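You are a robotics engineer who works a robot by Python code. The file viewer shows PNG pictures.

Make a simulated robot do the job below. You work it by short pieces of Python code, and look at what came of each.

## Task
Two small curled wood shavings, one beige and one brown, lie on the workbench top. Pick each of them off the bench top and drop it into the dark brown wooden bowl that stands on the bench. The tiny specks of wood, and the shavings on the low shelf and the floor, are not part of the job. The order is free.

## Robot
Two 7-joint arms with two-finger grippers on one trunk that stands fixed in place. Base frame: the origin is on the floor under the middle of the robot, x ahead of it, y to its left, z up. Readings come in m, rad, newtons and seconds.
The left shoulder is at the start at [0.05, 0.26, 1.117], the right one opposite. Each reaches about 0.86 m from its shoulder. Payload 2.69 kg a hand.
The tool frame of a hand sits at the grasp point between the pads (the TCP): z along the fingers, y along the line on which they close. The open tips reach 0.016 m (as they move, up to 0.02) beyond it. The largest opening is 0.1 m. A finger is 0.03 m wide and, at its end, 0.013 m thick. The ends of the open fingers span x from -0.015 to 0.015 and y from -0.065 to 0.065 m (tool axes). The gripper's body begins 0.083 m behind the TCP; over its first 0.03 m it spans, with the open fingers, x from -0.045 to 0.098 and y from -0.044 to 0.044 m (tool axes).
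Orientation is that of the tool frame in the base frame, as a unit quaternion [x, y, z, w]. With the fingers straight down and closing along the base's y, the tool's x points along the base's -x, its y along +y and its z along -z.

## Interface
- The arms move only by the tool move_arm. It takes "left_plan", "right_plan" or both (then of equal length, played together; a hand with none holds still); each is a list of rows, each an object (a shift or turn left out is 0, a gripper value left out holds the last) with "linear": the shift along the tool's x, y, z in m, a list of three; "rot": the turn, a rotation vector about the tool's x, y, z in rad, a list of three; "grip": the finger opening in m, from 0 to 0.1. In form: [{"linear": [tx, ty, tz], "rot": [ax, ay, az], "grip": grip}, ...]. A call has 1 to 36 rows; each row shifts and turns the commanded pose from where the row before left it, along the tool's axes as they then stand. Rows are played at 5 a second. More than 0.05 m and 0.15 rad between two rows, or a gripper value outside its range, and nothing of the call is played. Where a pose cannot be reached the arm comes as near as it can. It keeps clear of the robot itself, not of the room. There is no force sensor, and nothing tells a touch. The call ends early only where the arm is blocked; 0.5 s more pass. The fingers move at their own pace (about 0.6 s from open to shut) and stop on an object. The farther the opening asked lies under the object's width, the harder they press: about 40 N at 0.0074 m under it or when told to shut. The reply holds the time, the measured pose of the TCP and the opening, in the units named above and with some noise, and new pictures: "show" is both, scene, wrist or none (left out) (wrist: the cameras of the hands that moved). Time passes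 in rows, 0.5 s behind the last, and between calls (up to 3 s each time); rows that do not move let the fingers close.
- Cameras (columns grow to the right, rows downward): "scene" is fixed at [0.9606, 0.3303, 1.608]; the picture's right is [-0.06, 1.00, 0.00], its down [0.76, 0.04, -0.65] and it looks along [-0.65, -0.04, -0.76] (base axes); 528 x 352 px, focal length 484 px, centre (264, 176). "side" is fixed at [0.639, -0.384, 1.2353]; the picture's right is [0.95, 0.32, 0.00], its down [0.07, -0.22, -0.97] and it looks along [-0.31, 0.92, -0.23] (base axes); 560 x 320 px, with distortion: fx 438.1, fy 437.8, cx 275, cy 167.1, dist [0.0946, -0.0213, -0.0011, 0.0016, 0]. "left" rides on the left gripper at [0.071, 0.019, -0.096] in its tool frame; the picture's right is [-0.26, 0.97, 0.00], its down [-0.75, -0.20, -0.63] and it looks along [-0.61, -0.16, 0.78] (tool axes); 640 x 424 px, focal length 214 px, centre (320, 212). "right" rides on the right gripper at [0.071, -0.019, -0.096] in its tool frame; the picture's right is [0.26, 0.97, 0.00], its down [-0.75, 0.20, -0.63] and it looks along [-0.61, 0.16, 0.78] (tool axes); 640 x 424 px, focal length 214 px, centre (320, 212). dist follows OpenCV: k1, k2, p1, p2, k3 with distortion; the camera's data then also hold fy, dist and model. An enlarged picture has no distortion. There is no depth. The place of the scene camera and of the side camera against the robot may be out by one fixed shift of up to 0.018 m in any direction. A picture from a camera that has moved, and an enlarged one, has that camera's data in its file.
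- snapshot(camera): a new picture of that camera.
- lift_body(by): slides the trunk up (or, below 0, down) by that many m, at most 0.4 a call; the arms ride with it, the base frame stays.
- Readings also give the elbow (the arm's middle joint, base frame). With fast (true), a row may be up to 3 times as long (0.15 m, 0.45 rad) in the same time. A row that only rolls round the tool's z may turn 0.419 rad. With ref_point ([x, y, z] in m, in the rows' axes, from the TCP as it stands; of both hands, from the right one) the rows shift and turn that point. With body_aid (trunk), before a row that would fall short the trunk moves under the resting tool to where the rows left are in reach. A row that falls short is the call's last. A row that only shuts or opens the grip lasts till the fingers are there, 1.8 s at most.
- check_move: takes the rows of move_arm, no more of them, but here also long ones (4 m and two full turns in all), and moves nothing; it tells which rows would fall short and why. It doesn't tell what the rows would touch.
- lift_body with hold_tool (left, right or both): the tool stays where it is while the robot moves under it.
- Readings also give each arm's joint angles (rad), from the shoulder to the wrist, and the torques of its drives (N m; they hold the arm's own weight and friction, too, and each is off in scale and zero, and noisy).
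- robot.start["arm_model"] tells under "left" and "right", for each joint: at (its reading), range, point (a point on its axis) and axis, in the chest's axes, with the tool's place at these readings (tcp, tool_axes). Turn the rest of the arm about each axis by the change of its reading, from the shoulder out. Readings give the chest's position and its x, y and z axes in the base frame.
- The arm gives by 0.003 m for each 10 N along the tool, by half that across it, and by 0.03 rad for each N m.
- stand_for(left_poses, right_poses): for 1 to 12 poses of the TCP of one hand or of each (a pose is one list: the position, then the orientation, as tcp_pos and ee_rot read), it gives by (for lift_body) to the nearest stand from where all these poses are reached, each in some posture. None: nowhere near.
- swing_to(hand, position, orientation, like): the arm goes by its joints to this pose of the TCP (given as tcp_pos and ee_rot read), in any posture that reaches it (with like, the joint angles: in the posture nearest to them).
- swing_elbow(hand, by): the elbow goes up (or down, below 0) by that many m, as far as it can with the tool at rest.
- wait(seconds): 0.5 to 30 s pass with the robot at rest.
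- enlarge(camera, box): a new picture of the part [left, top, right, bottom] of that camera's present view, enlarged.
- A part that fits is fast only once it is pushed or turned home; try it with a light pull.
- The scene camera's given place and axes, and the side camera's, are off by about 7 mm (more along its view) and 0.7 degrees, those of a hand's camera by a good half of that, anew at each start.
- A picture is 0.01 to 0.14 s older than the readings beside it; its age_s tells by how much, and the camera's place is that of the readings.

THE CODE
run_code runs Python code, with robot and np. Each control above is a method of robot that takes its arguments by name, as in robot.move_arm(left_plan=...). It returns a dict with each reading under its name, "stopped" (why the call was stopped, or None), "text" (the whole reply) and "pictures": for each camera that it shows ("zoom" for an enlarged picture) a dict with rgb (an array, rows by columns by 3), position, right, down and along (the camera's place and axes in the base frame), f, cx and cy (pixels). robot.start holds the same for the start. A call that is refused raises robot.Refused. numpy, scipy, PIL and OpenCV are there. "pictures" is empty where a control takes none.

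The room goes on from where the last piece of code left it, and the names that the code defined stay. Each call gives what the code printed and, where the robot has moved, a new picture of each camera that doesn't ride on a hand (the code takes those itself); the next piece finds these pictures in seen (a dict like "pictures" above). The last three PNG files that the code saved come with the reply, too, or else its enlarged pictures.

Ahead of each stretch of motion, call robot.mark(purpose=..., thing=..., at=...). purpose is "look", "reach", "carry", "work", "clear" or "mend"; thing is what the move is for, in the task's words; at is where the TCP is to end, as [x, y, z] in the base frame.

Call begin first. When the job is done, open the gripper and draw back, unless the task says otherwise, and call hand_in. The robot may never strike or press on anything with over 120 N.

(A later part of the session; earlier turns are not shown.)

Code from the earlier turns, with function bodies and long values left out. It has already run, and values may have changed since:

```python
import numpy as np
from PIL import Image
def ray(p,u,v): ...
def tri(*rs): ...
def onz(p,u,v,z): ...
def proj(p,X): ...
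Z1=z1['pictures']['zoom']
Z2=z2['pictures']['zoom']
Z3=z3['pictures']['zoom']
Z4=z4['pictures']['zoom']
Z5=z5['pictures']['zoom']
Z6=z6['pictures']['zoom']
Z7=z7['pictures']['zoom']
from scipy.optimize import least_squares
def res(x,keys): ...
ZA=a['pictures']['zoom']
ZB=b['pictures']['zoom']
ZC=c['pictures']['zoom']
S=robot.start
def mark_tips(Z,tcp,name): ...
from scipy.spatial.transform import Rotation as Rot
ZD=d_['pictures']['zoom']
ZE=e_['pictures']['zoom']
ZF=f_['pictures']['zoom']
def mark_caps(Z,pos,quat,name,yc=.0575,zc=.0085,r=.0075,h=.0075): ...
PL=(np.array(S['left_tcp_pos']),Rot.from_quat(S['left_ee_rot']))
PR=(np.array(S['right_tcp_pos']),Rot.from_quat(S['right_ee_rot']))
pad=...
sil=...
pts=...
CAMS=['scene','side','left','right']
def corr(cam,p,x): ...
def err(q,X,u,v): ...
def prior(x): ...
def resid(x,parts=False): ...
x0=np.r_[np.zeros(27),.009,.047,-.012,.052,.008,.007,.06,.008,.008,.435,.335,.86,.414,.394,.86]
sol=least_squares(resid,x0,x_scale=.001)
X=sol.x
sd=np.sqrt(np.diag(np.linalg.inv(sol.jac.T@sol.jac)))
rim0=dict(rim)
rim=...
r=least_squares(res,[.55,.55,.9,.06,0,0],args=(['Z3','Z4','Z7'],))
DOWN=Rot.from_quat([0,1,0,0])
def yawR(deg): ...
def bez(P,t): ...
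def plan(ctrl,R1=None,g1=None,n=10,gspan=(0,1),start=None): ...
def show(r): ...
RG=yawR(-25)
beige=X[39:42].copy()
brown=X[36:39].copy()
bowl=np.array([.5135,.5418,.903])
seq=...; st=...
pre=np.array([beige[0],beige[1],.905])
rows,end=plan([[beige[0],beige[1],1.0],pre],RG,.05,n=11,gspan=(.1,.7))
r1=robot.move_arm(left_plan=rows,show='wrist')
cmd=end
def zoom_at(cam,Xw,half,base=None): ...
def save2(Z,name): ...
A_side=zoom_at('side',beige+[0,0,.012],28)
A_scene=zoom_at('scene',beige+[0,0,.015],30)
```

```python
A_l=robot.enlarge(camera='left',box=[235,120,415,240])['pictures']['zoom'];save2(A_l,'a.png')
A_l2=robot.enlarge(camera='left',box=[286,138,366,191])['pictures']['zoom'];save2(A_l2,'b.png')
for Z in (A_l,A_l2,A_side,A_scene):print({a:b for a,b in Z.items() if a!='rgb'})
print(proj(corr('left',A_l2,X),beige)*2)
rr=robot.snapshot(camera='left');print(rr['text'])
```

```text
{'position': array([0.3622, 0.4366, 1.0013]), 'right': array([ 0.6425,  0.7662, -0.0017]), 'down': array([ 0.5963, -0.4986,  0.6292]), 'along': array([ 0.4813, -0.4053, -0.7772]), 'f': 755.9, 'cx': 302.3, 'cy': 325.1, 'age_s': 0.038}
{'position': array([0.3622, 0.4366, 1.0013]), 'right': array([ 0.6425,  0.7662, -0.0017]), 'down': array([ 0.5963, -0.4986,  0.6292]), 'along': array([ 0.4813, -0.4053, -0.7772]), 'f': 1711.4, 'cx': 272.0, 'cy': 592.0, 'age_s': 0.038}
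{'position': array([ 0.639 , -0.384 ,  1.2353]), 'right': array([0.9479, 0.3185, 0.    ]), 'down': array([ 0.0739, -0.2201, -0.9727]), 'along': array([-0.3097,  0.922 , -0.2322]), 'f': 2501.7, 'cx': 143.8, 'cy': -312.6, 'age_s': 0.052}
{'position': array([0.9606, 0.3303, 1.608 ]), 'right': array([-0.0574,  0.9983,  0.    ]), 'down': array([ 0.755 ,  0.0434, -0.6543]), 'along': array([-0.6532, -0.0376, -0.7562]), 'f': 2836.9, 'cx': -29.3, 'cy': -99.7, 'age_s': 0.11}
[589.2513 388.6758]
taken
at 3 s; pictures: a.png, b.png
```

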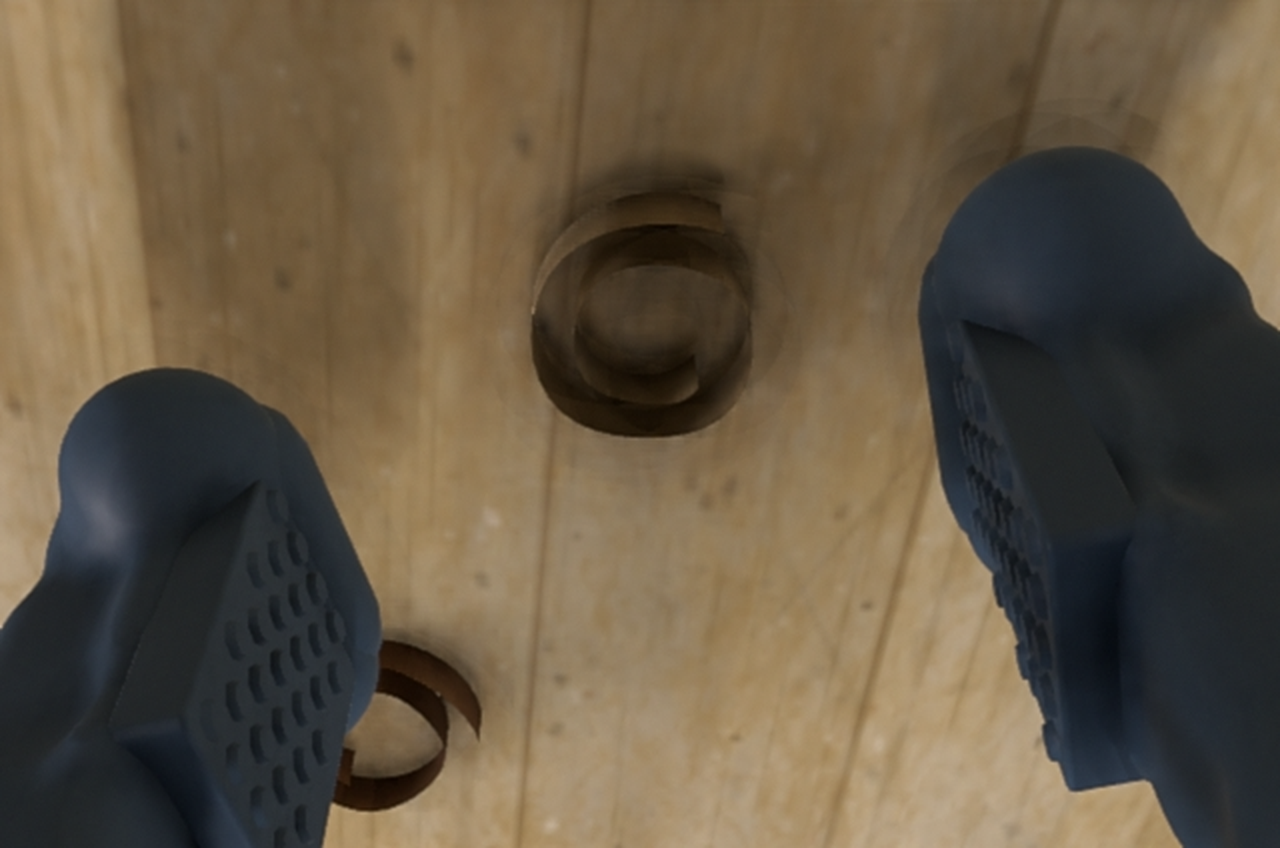

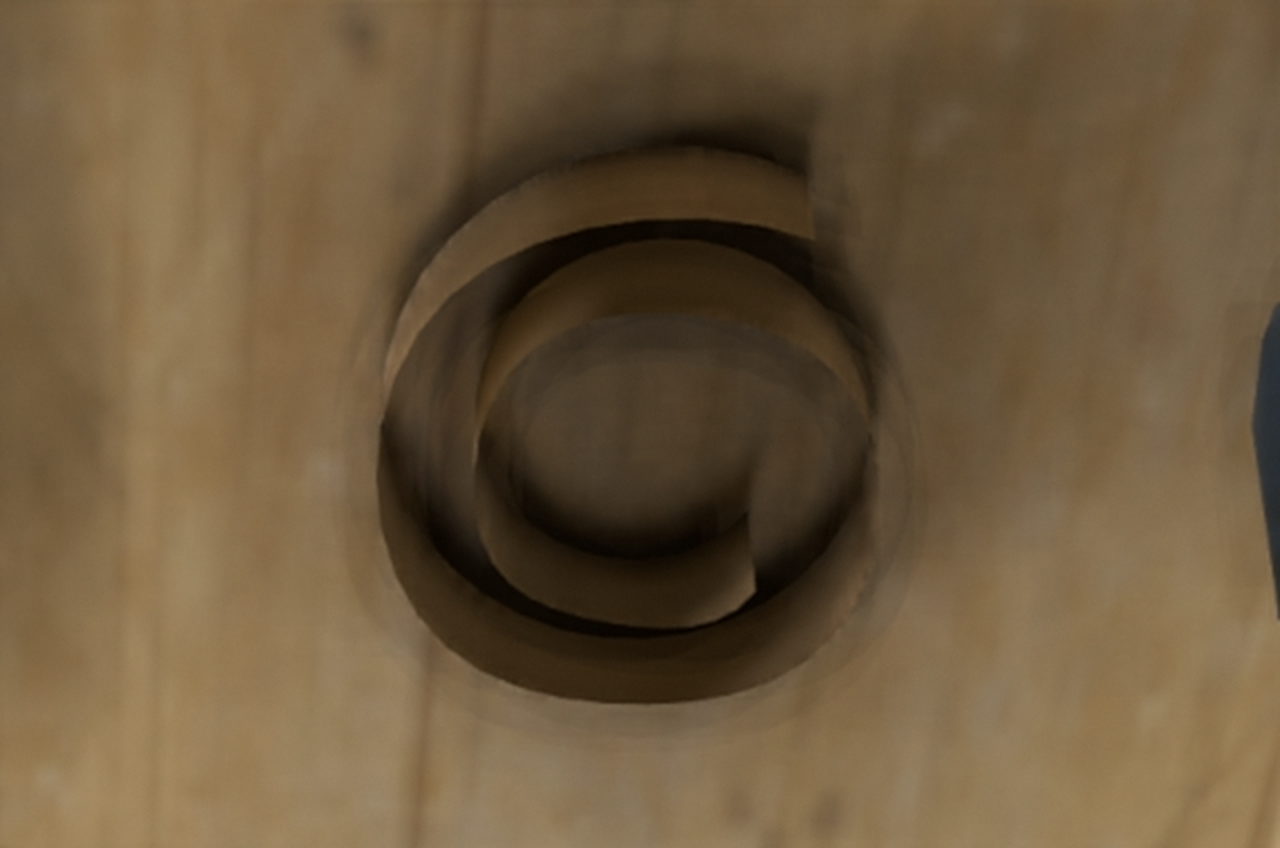

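```python
import cv2
from scipy.ndimage import gaussian_filter
GX0,GY0,GS,GN=.36,.29,.0002,800
def ortho(cam,Z,x,z0):
    q=corr(cam,Z,x);gx,gy=np.meshgrid(GX0+GS*np.arange(GN),GY0+GS*np.arange(GN),indexing='ij')
    P=np.stack([gx,gy,np.full_like(gx,z0)],-1)-q['position'];d=P@q['along']
    u=q['cx']+q['f']*(P@q['right'])/d-.5;v=q['cy']+q['f']*(P@q['down'])/d-.5
    im=cv2.remap(Z['rgb'],u.astype('f4'),v.astype('f4'),cv2.INTER_CUBIC)
    ok=(u>2)&(v>2)&(u<Z['rgb'].shape[1]-3)&(v<Z['rgb'].shape[0]-3)&(im[...,0].astype(int)>im[...,2].astype(int)+15)
    return im,ok
views=[('left',Z5),('left',A_l),('scene',Z1),('side',Z2),('right',Z6),('scene',A_scene),('side',A_side)]
O=[ortho(c,Z,X,.858) for c,Z in views]
Image.fromarray(np.vstack([np.hstack([O[0][0],O[1][0]]),np.hstack([O[2][0],O[3][0]])])).save('a.png')
```

```text
at 3 s; pictures: a.png
```

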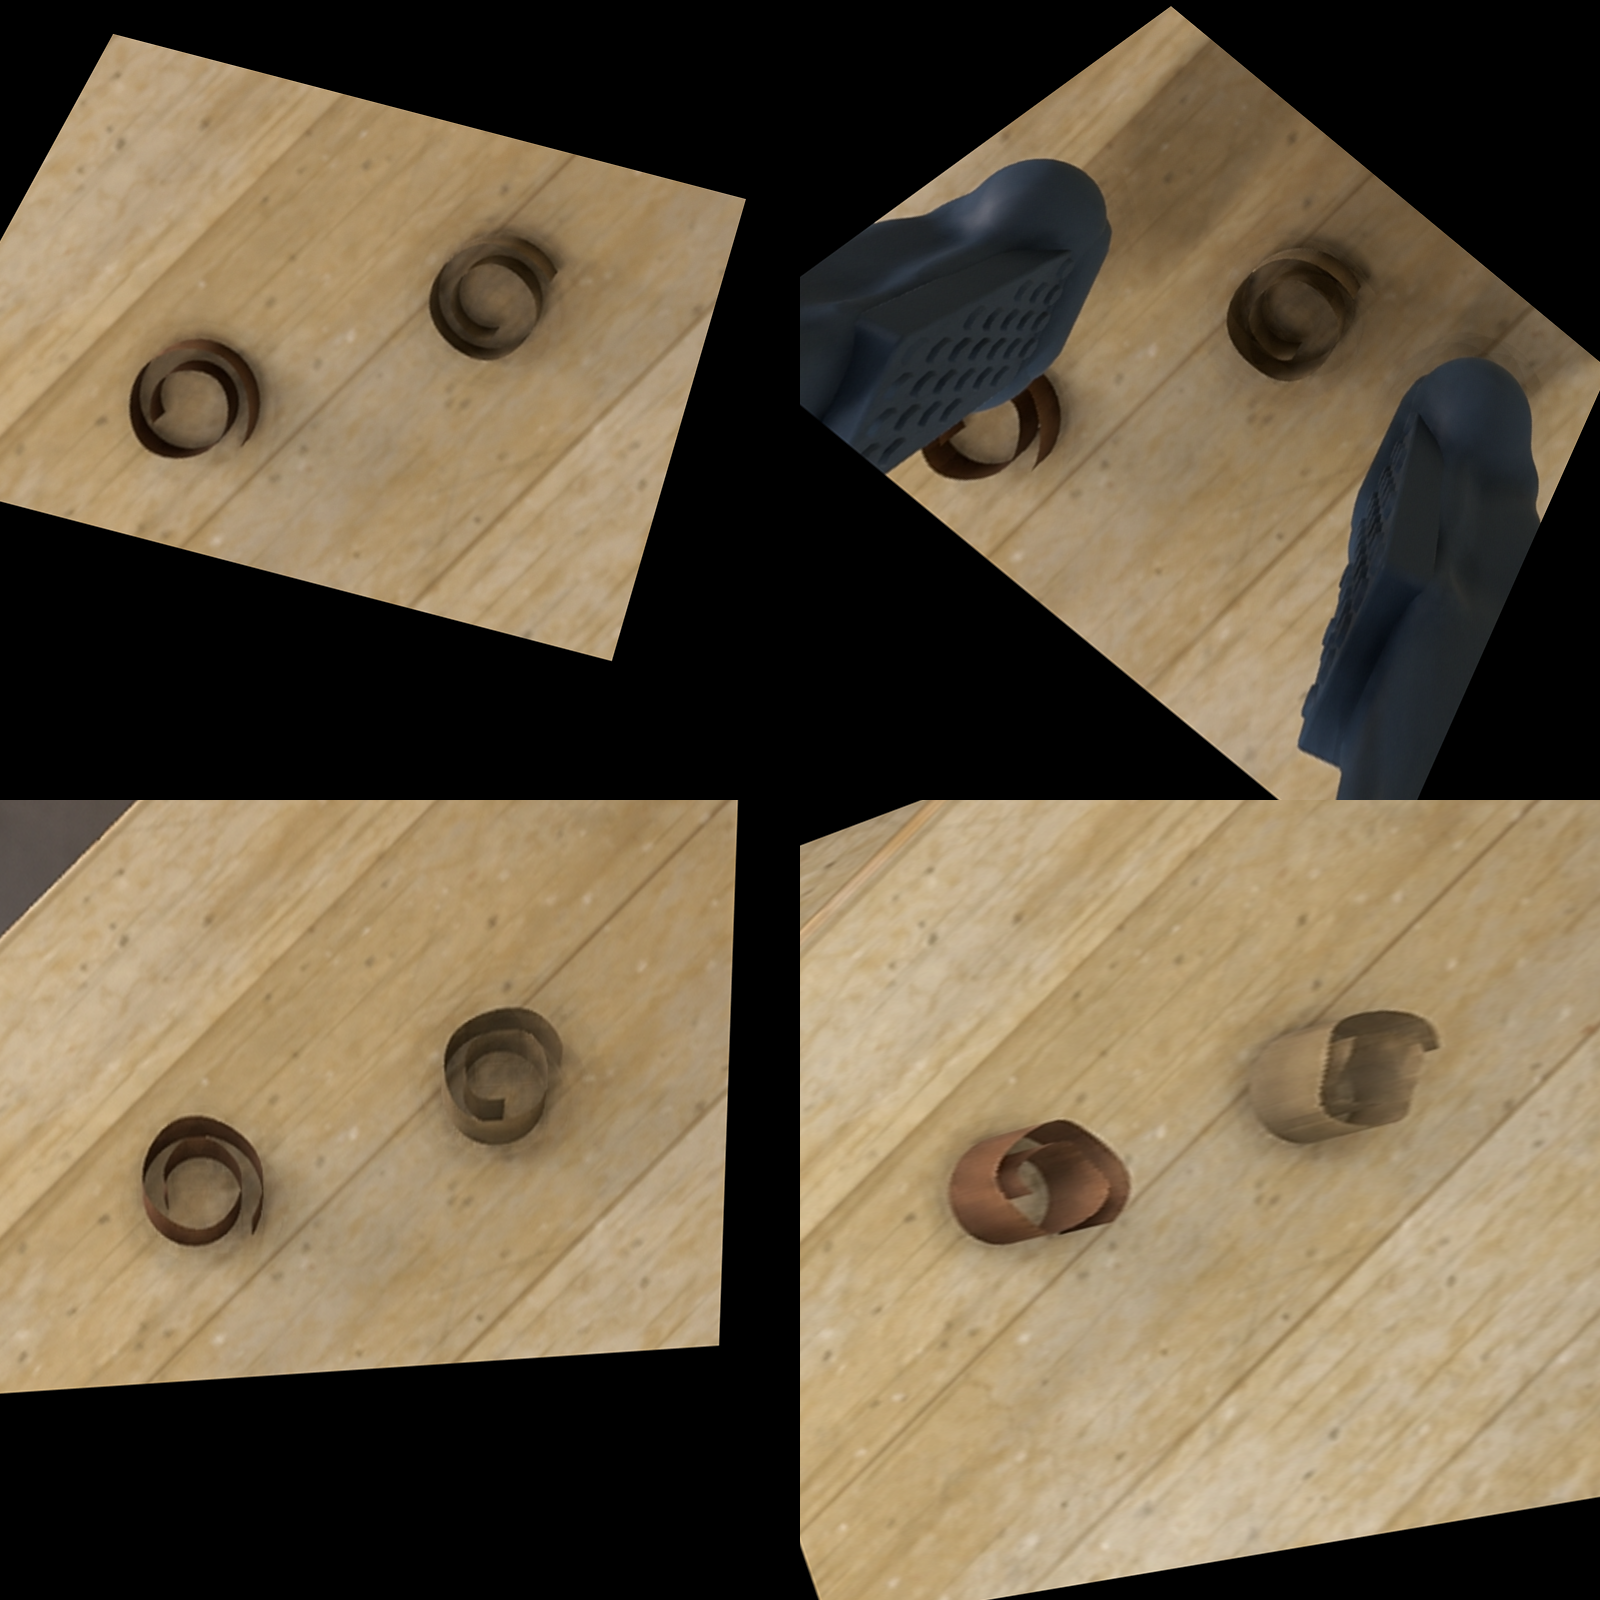

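```python
def hp(im):
    g=np.log(im.astype('f4').mean(-1)+5);return (gaussian_filter(g,1.5)-gaussian_filter(g,8)).astype('f4')
gx,gy=np.meshgrid(GX0+GS*np.arange(GN),GY0+GS*np.arange(GN),indexing='ij')
free=(np.hypot(gx-beige[0],gy-beige[1])>.02)&(np.hypot(gx-brown[0],gy-brown[1])>.02)
H=[hp(o[0]) for o in O];ref=2;W=40;M=28;tracks=[]
for i in range(80,GN-80,50):
  for j in range(80,GN-80,50):
    sl=np.s_[i-W:i+W+1,j-W:j+W+1]
    if not (O[ref][1][sl].all() and free[sl].all()):continue
    obs=[(ref,i,j)]
    for k in (0,1,3,4):
        s2=np.s_[i-W-M:i+W+M+1,j-W-M:j+W+M+1]
        c=cv2.matchTemplate(H[k][s2],H[ref][sl],cv2.TM_CCOEFF_NORMED);a,b=np.unravel_index(c.argmax(),c.shape)
        if c.max()<.7 or min(a,b)<1 or max(a,b)>2*M-1:continue
        if not O[k][1][i+a-M-W:i+a-M+W,j+b-M-W:j+b-M+W].all():continue
        da=.5*(c[a-1,b]-c[a+1,b])/(c[a-1,b]-2*c[a,b]+c[a+1,b]);db=.5*(c[a,b-1]-c[a,b+1])/(c[a,b-1]-2*c[a,b]+c[a,b+1])
        obs.append((k,i+a-M+da,j+b-M+db))
    if len(obs)>=3:tracks.append([(k,*proj(corr(views[k][0],views[k][1],X),np.array([GX0+GS*a,GY0+GS*b,.858]))) for k,a,b in obs])
print(len(tracks),[sum(any(o[0]==k for o in t) for t in tracks) for k in range(5)])
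P1=(np.array(r1['left_tcp_pos']),Rot.from_quat(r1['left_ee_rot']))
pad1=[('side',A_side,-1,1,0,708,170),('side',A_side,-1,1,1,714,10),('side',A_side,-1,-1,1,503,98),
('scene',A_scene,-1,-1,1,361,138),('scene',A_scene,-1,-1,0,355,246),('scene',A_scene,-1,1,1,692,284),('scene',A_scene,-1,1,0,676,387),('scene',A_scene,1,1,1,744,189),
('left',A_l,1,-1,0,261,481),('left',A_l,1,-1,1,187,727),('left',A_l,1,1,0,964,321),('left',A_l,1,1,1,1056,543),('left',A_l,-1,1,1,1071,790)]
sil1=[('side',A_side,-1,-1,[(521,295),(505,333),(470,346),(430,333)]),('side',A_side,1,-1,[(320,262),(330,290),(328,235)]),('side',A_side,-1,1,[(787,178),(772,212),(740,225)]),('side',A_side,1,1,[(593,148),(603,118)]),
('scene',A_scene,-1,-1,[(247,240),(265,278),(305,297),(335,291)]),('scene',A_scene,-1,1,[(661,415),(678,460),(720,479),(760,468),(668,388)]),
('left',A_l,1,-1,[(58,470),(85,403),(160,368),(220,378),(255,400)]),('left',A_l,-1,-1,[(382,640),(365,705)]),('left',A_l,1,1,[(945,232),(1000,169),(1075,147),(1140,165),(1185,215)])]
def resid2(x,parts=False):
    r0,ra,rb,rc=resid(x[:42],True);a,h,rad=x[27],x[32],x[35];yt,zt,yb,zb,yc,zc,zt0=x[42:49]
    dp,dr=x[49:52],Rot.from_rotvec(x[52:55])
    def cc(cam,Z):
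        q=corr(cam,Z,x)
        if Z is A_l:
            q['position']=P1[0]+dp+dr.apply(q['position']-P1[0])
            for k in('right','down','along'):q[k]=dr.apply(q[k])
        return q
    Pp=(P1[0]+dp,dr*P1[1]);r1_=[];r2_=[];r3_=[]
    for cam,Z,sx,sy,top,u,v in pad1:
        Xp=Pp[0]+Pp[1].apply([sx*a,sy*(yt if top else yb),zt if top else zb]);r1_+=list(err(cc(cam,Z),Xp,u/2,v/2)/(.0003 if cam=='left' else .0005))
    for cam,Z,sx,sy,L in sil1:
        C=Pp[0]+Pp[1].apply([sx*h,sy*yc,zc]);q=cc(cam,Z)
        for u,v in L:
            o,d=ray(q,u/2,v/2);r2_.append((np.linalg.norm(np.cross(C-o,d))-rad)/(.0004 if cam=='left' else .0005))
    Q=[cc(*v) for v in views[:5]]
    for t in tracks:
        Pw=np.array([onz(Q[k],u,v,zt0) for k,u,v in t]);r3_+=list(((Pw-Pw.mean(0))[:,:2]/.0006).ravel())
    r0=r0+list(dp/.0006)+list(x[52:55]/.002)+[(zc+rad-.02)/.0007]
    if parts:return r0,ra,rb,rc,r1_,r2_,r3_
    return np.array(r0+ra+rb+rc+r1_+r2_+r3_)
sol2=least_squares(resid2,np.r_[X,.025,-.018,.025,.01,.034,.011,.858,np.zeros(6)],x_scale=.001,loss='soft_l1',f_scale=2);X2=sol2.x
sd=np.sqrt(np.diag(np.linalg.inv(sol2.jac.T@sol2.jac)))
print('shift',X2[:3]);[print(c,X2[3+6*i:9+6*i]) for i,c in enumerate(CAMS)]
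print('geom open',X2[27:36]);print('geom .05',X2[42:48]);print('bench',X2[48],sd[48],'pose err',X2[49:55]);print('brown',X2[36:39],'beige',X2[39:42])
print([round(float(np.sqrt(np.mean(np.square(r)))),2) for r in resid2(X2,True)])
print('tip clearance',P1[0][2]+X2[51]-X2[47]-X2[35]-X2[48])
print('beige from near view',onz(corr('left',A_l2,X2),628/2,425/2,X2[48]+.004))
```

```text
33 [29, 11, 33, 33, 19]
shift [-0.014   0.0027 -0.003 ]
scene [ 0.0009  0.0014 -0.0001  0.0091 -0.0093 -0.0077]
side [-0.0029 -0.0005  0.0006 -0.0018  0.0041 -0.0086]
left [-0.0035  0.002   0.0056 -0.0054  0.0061 -0.0047]
right [-0.0005  0.0024  0.0099 -0.0032 -0.0092  0.0042]
geom open [ 0.0103  0.0431 -0.0208  0.0512  0.0066  0.01    0.0601  0.0075  0.0091]
geom .05 [ 0.0275 -0.0209  0.0272  0.0071  0.0351  0.0106]
bench 0.8594875084904322 0.0008938298440278364 pose err [ 0.0003 -0.0004 -0.001  -0.0007  0.0023 -0.0015]
brown [0.4396 0.3306 0.8622] beige [0.4188 0.3898 0.8626]
[1.15, 1.12, 0.61, 0.34, 1.41, 0.94, 0.55]
tip clearance 0.025900104686159997
beige from near view [0.4187 0.3901 0.8635]
at 3 s; pictures: none, as the robot has not moved
```

```python
X=X2[:42].copy();BZ=X2[48];beige=X2[39:42].copy();brown=X2[36:39].copy()
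g1=[.4190,.3906,.8797]
rows,end=plan([[g1[0],g1[1],.89],g1],None,.042,n=4,gspan=(0,.5))
robot.mark(purpose='reach',thing='beige wood shaving',at=g1)
r2=robot.move_arm(left_plan=rows);cmd=end;show(r2)
B_side=zoom_at('side',beige+[0,0,.005],26);B_scene=zoom_at('scene',beige+[0,0,.008],29)
B_l=robot.enlarge(camera='left',box=[235,120,415,240])['pictures']['zoom']
save2(B_side,'a.png');save2(B_scene,'b.png');save2(B_l,'c.png')
```

```text
stopped None t 3.8 tcp [0.4192, 0.391, 0.8813] rot [0.217, 0.976, 0.0, -0.002] w 0.0418
 q [-0.686, 2.161, 0.321, 1.967, 1.866, -1.012, 0.169] tau [14.58, 5.34, 7.81, -2.94, -0.02, 0.06, 0.03] elbow [0.1867, 0.5274, 1.2526] chest [-0.0005, -0.0006, 1.1169]
at 4 s; pictures: scene, side, a.png, b.png, c.png
```

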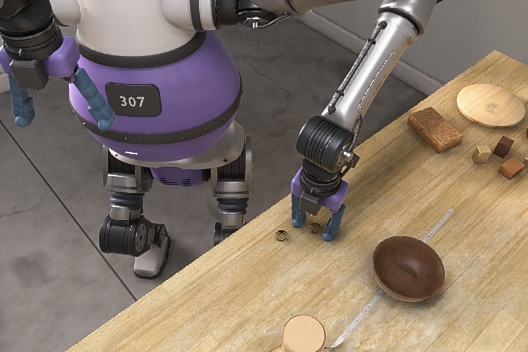

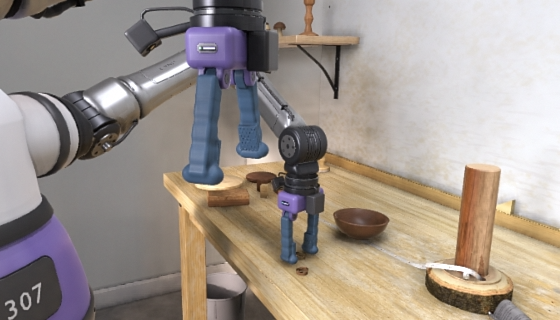

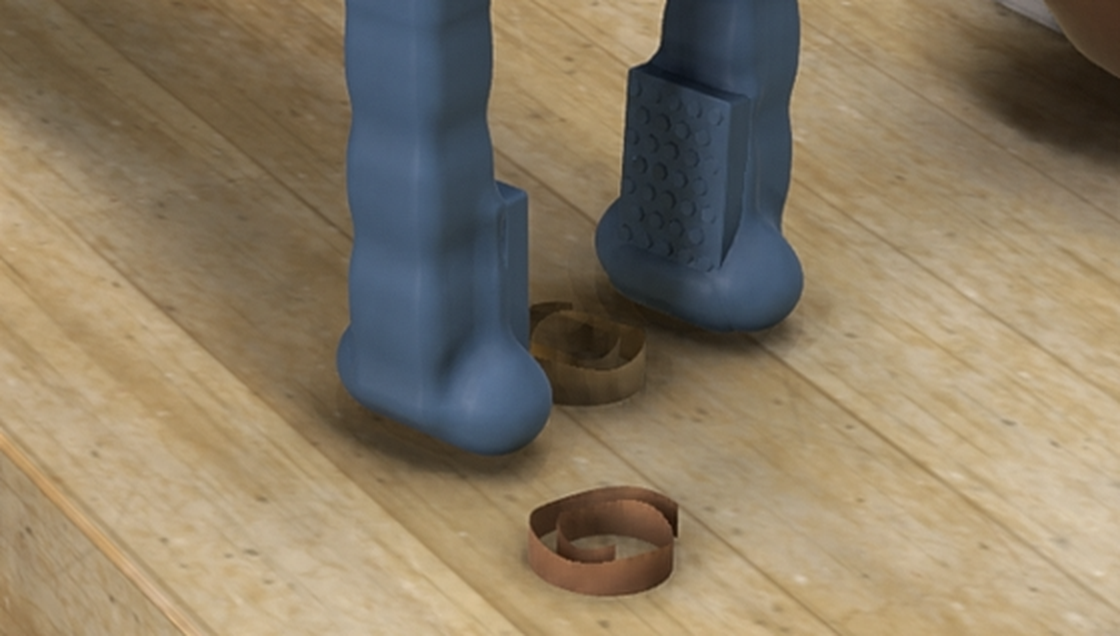

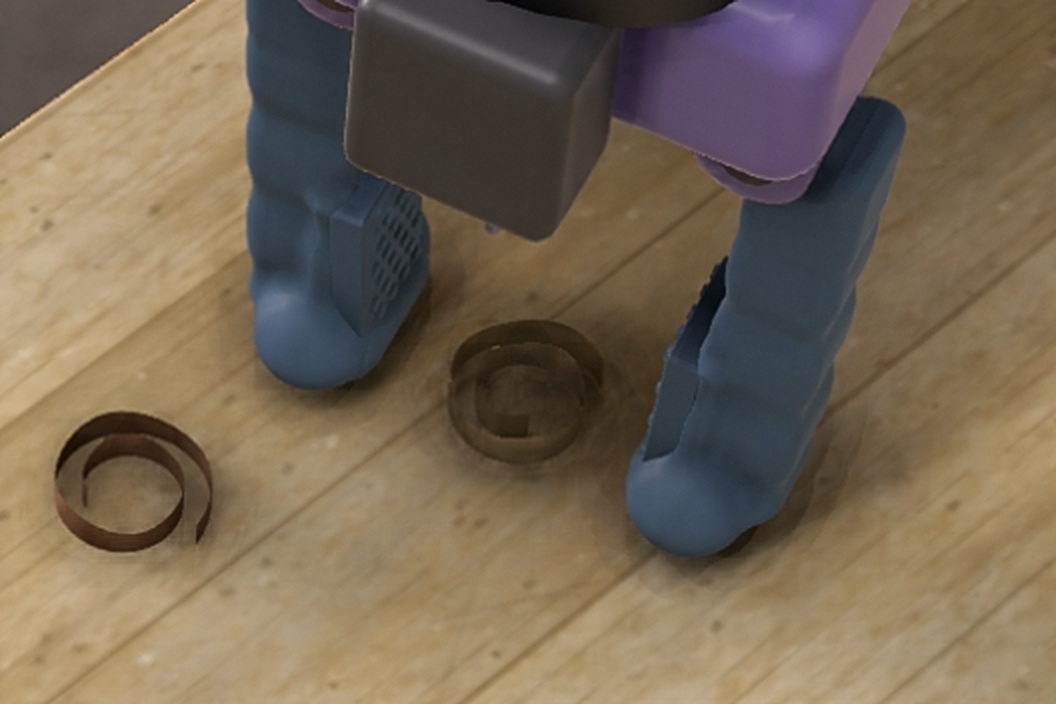

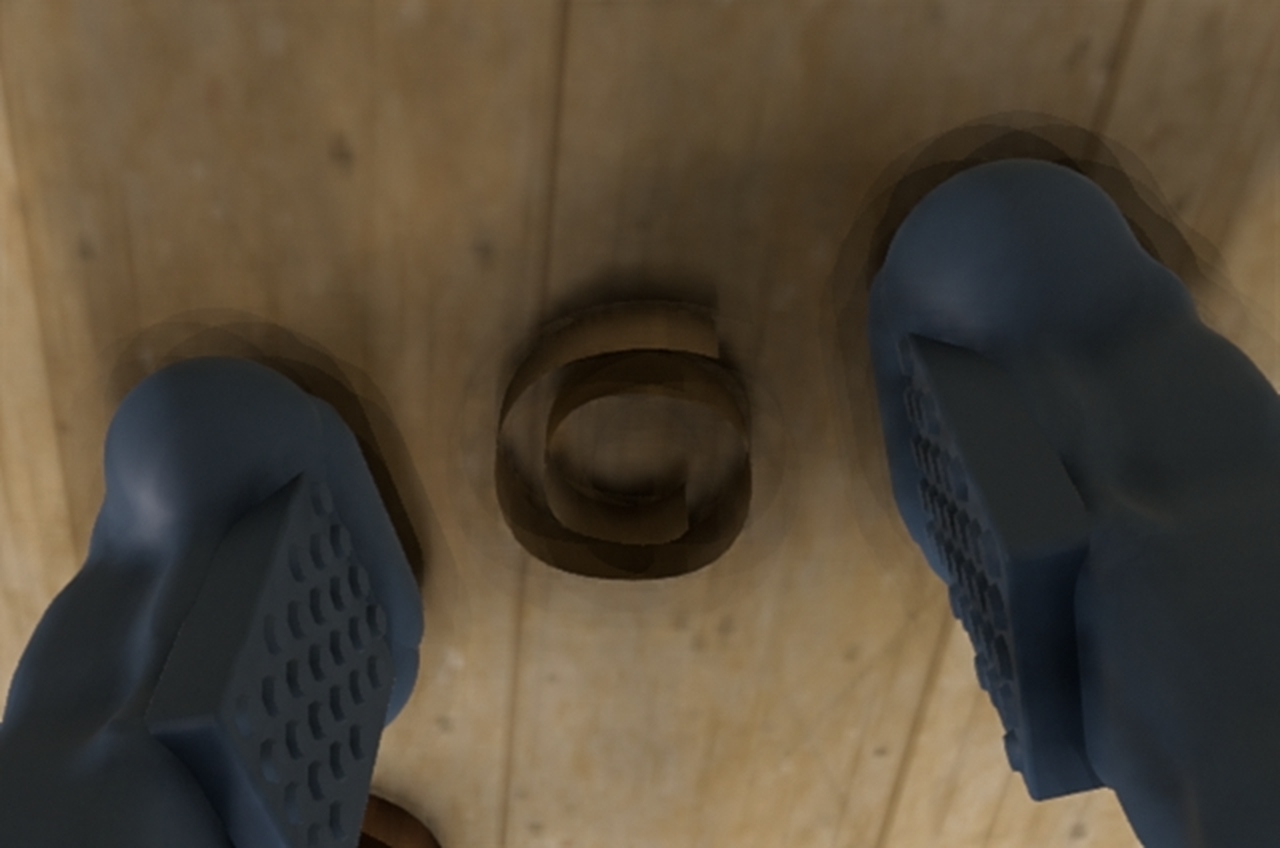

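```python
def sphere(obs,r=.0091):
    def f(C):
        o_=[]
        for cam,Z,L in obs:
            q=corr(cam,Z,X)
            for u,v in L:
                o,d=ray(q,u/2,v/2);o_.append(np.linalg.norm(np.cross(C-o,d))-r)
        return np.array(o_)*1000
    c0,_=tri(*[ray(corr(c,Z,X),*np.mean(L,0)/2) for c,Z,L in obs])
    s=least_squares(f,c0+[0,0,.004],x_scale=.001);return s.x,np.std(s.fun)
a=sphere([('side',B_side,[(552,403),(537,439),(499,454),(465,445),(540,368)]),('scene',B_scene,[(254,330),(272,372),(314,389),(345,382)])])
b=sphere([('side',B_side,[(803,282),(789,317),(755,331),(790,248)]),('scene',B_scene,[(626,496),(645,540),(688,557),(725,545),(634,466)])])
print(a,b,'clearance',a[0][2]-.0091-BZ,b[0][2]-.0091-BZ)
mid=(a[0]+b[0])/2+RG.apply([.01,0,0]);print('mid',mid,'shaving in tool',RG.inv().apply(beige-mid))
```

```text
(array([0.4148, 0.3569, 0.8697]), np.float64(0.30765570196377345)) (array([0.4411, 0.4136, 0.8691]), np.float64(0.26604706038341114)) clearance 0.0010911725045364973 0.0005289399949441886
mid [0.4189 0.3895 0.8694] shaving in tool [0.0002 0.0003 0.0068]
at 4 s; pictures: none, as the robot has not moved
```

```python
robot.mark(purpose='reach',thing='beige wood shaving',at=[g1[0],g1[1],g1[2]-.0007])
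rows=[{'linear':[0,0,.0007],'grip':.030},{'grip':.018}]
r3=robot.move_arm(left_plan=rows);cmd={'p':cmd['p']-[0,0,.0007],'R':RG,'g':.018};show(r3)
B_side=zoom_at('side',beige+[0,0,.005],26);B_scene=zoom_at('scene',beige+[0,0,.008],29)
B_l=robot.enlarge(camera='left',box=[235,120,415,240])['pictures']['zoom']
save2(B_side,'a.png');save2(B_scene,'b.png');save2(B_l,'c.png')
```

```text
stopped None t 4.7 tcp [0.4193, 0.3889, 0.8817] rot [0.217, 0.976, 0.0, -0.002] w 0.0188
 q [-0.684, 2.161, 0.323, 1.965, 1.869, -1.014, 0.168] tau [12.28, 4.68, 6.31, -1.79, 0.08, 0.15, -0.01] elbow [0.1835, 0.5314, 1.2504] chest [-0.0009, -0.001, 1.1171]
at 5 s; pictures: scene, side, a.png, b.png, c.png
```

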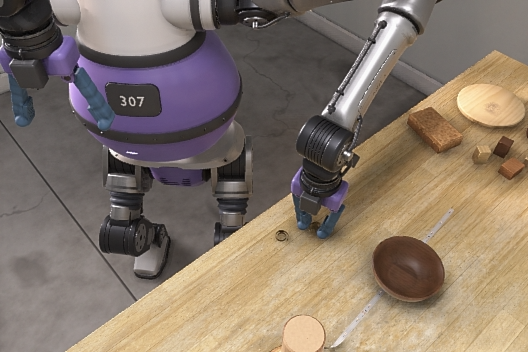

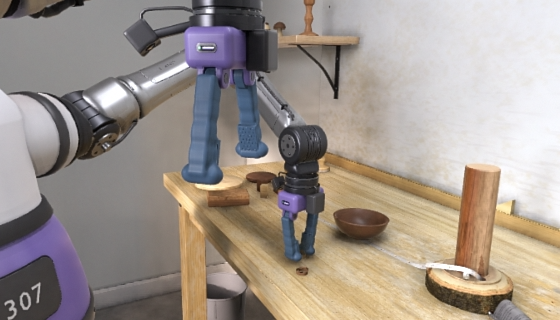

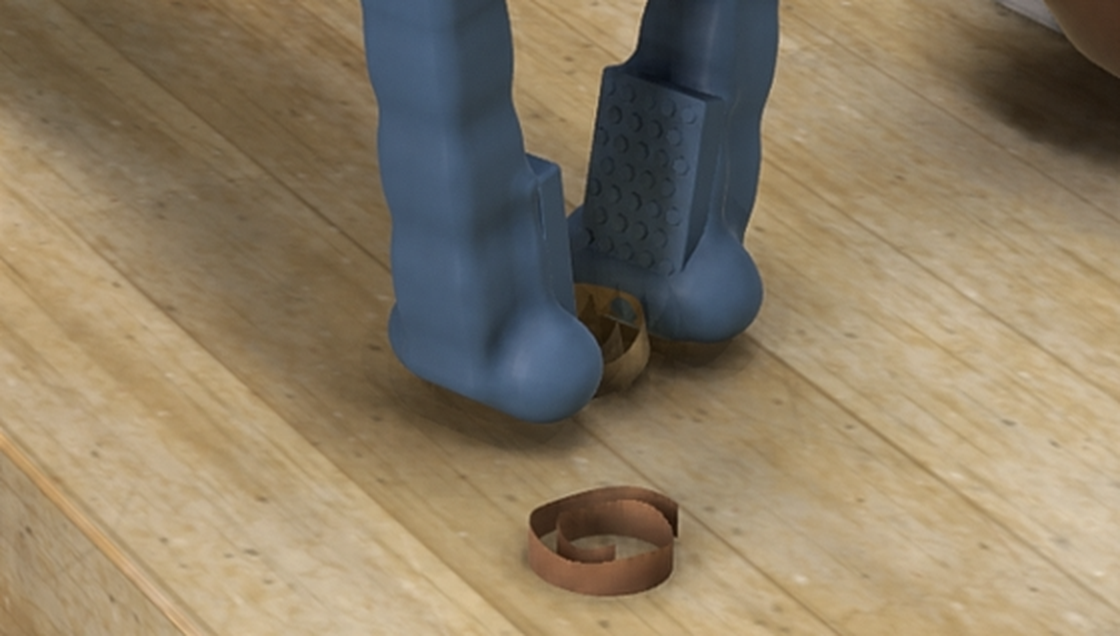

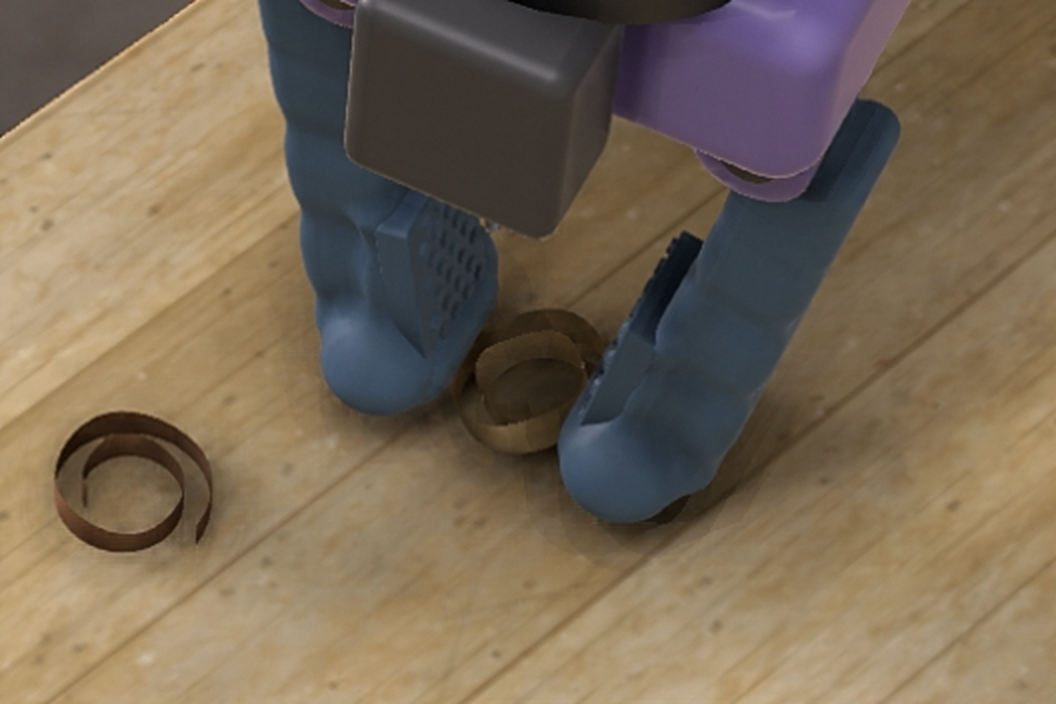

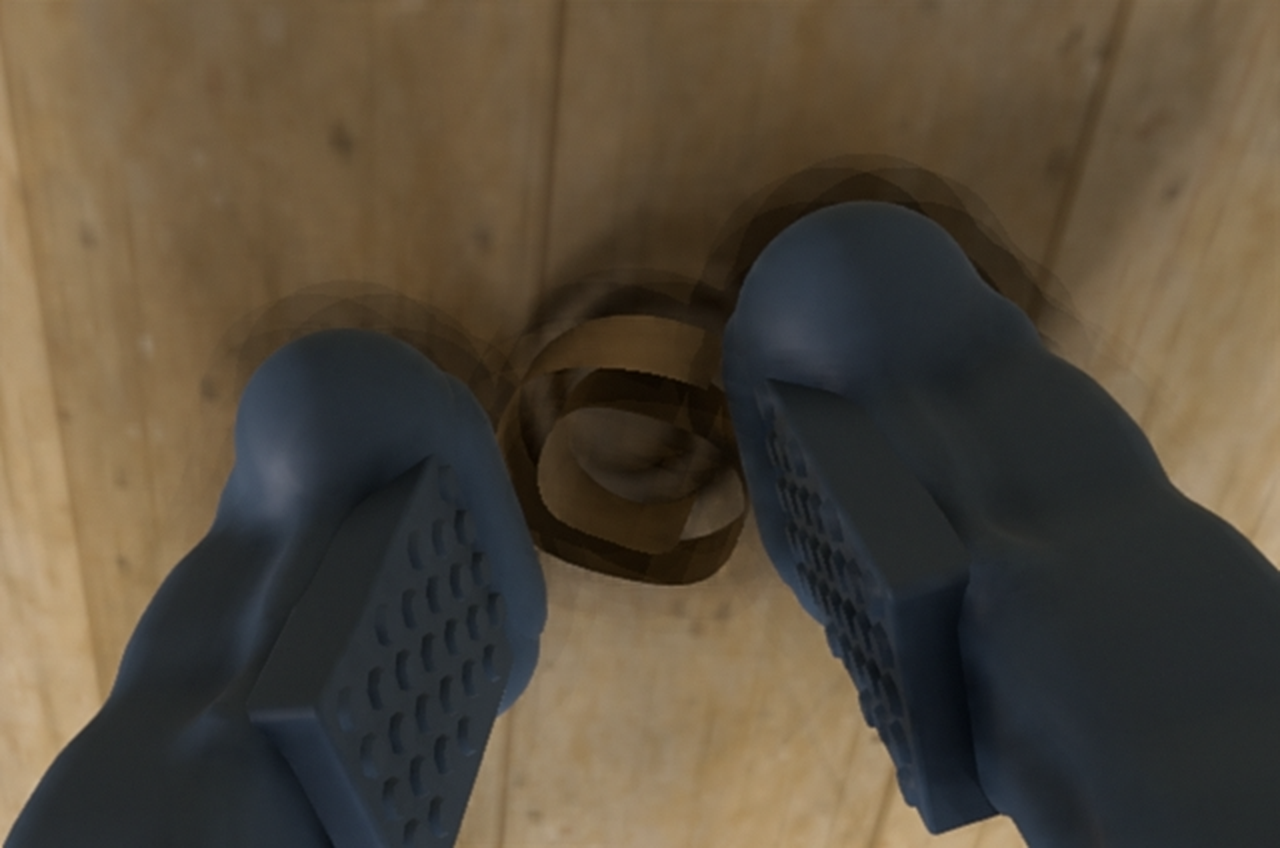

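```python
C_l=robot.enlarge(camera='left',box=[283,156,363,209])['pictures']['zoom']
C_r=zoom_at('right',beige+[0,0,.005],18);C_s=zoom_at('side',beige+[0,0,.005],14)
def bright(Z,name,g=.6):
    im=(255*(Z['rgb']/255.)**g).astype('u1');Image.fromarray(im).resize((im.shape[1]*2,im.shape[0]*2),Image.LANCZOS).save(name)
bright(C_l,'a.png');bright(C_r,'b.png',.8);bright(C_s,'c.png',.7)
a=sphere([('side',B_side,[(603,367),(588,405),(550,421),(515,411),(590,332)]),('scene',B_scene,[(321,355),(339,398),(380,415),(412,408)])])
b=sphere([('side',B_side,[(763,291),(748,327),(713,341),(750,257)]),('scene',B_scene,[(559,461),(577,505),(620,523),(657,511),(567,431)])])
print(a,b,'clearance',a[0][2]-.0091-BZ,b[0][2]-.0091-BZ,np.linalg.norm(a[0]-b[0])-.0182)
```

```text
(array([0.4201, 0.3672, 0.8714]), np.float64(0.2511285144007482)) (array([0.4369, 0.4034, 0.8711]), np.float64(0.29766364390219774)) clearance 0.002839023608571134 0.002553747333508327 0.02172797723697669
at 5 s; pictures: a.png, b.png, c.png
```

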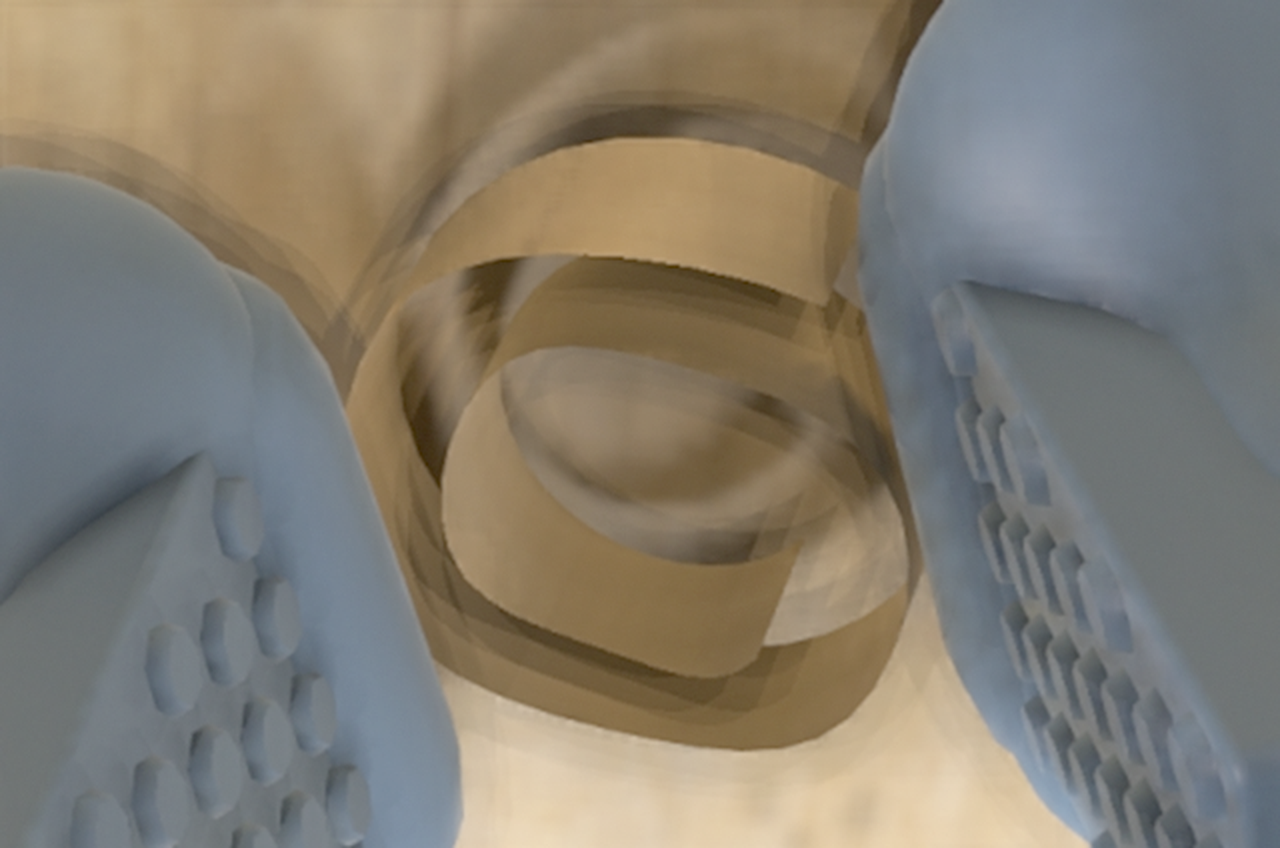

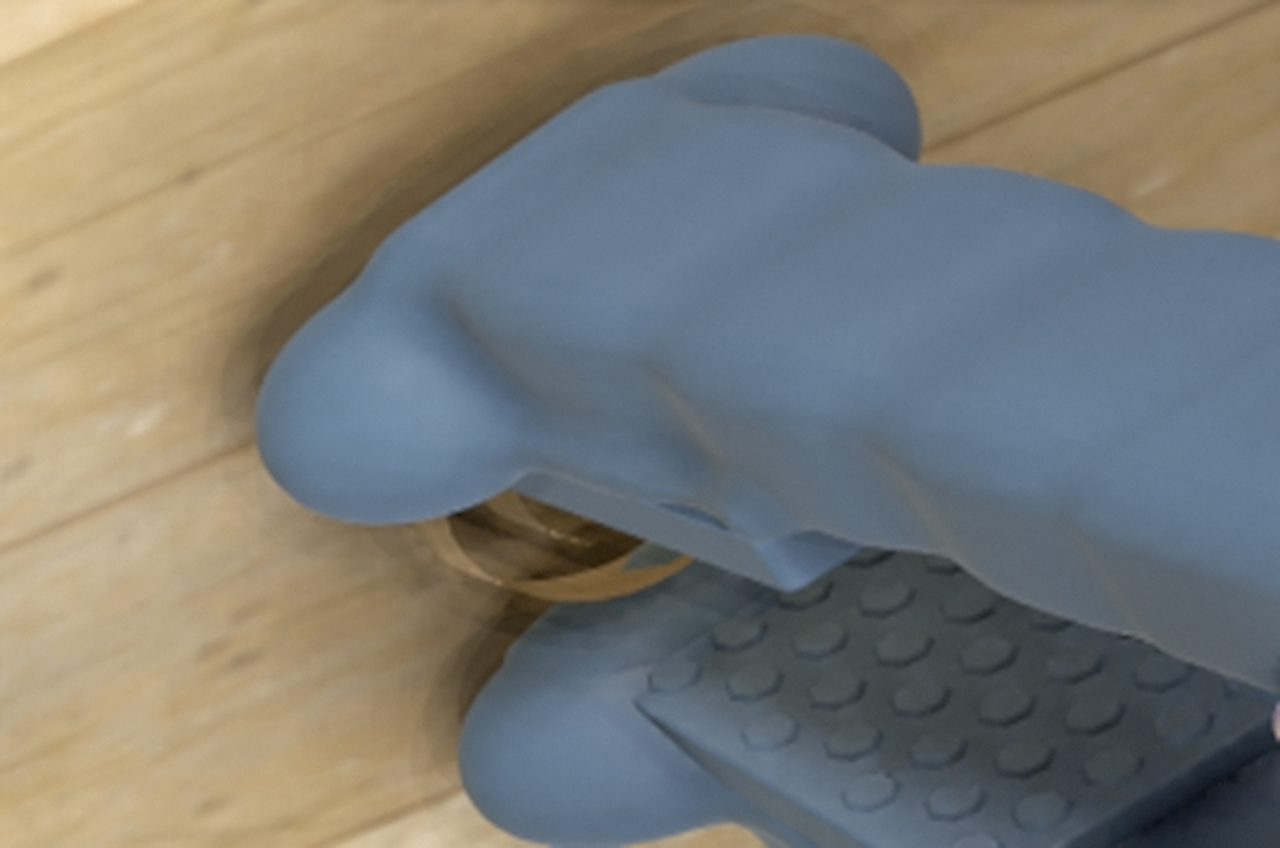

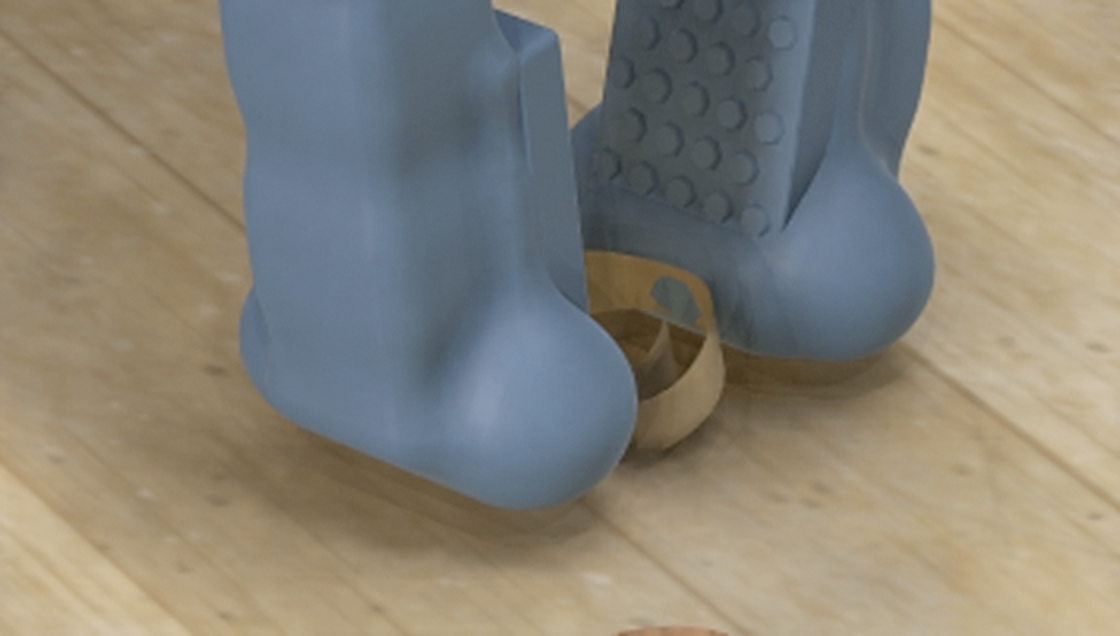

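```python
tgt=cmd['p']+[0,0,.02]
rows,end=plan([tgt],n=4)
robot.mark(purpose='carry',thing='beige wood shaving',at=[float(bowl[0]),float(bowl[1]),.903])
r4=robot.move_arm(left_plan=rows);cmd=end;show(r4)
C_l=robot.enlarge(camera='left',box=[273,150,373,216])['pictures']['zoom']
C_sc=zoom_at('scene',beige+[0,0,.02],24);C_s=zoom_at('side',beige+[0,0,.018],20)
bright(C_l,'a.png');bright(C_sc,'b.png',.8);bright(C_s,'c.png',.7)
```

```text
stopped None t 5.8 tcp [0.4188, 0.3917, 0.898] rot [0.217, 0.976, -0.001, -0.002] w 0.0176
 q [-0.639, 2.152, 0.326, 1.965, 1.892, -1.058, 0.152] tau [13.76, 5.5, 7.54, -2.79, 0.16, -0.06, 0.07] elbow [0.1758, 0.5323, 1.2564] chest [-0.0006, -0.0006, 1.1169]
at 6 s; pictures: scene, side, a.png, b.png, c.png
```

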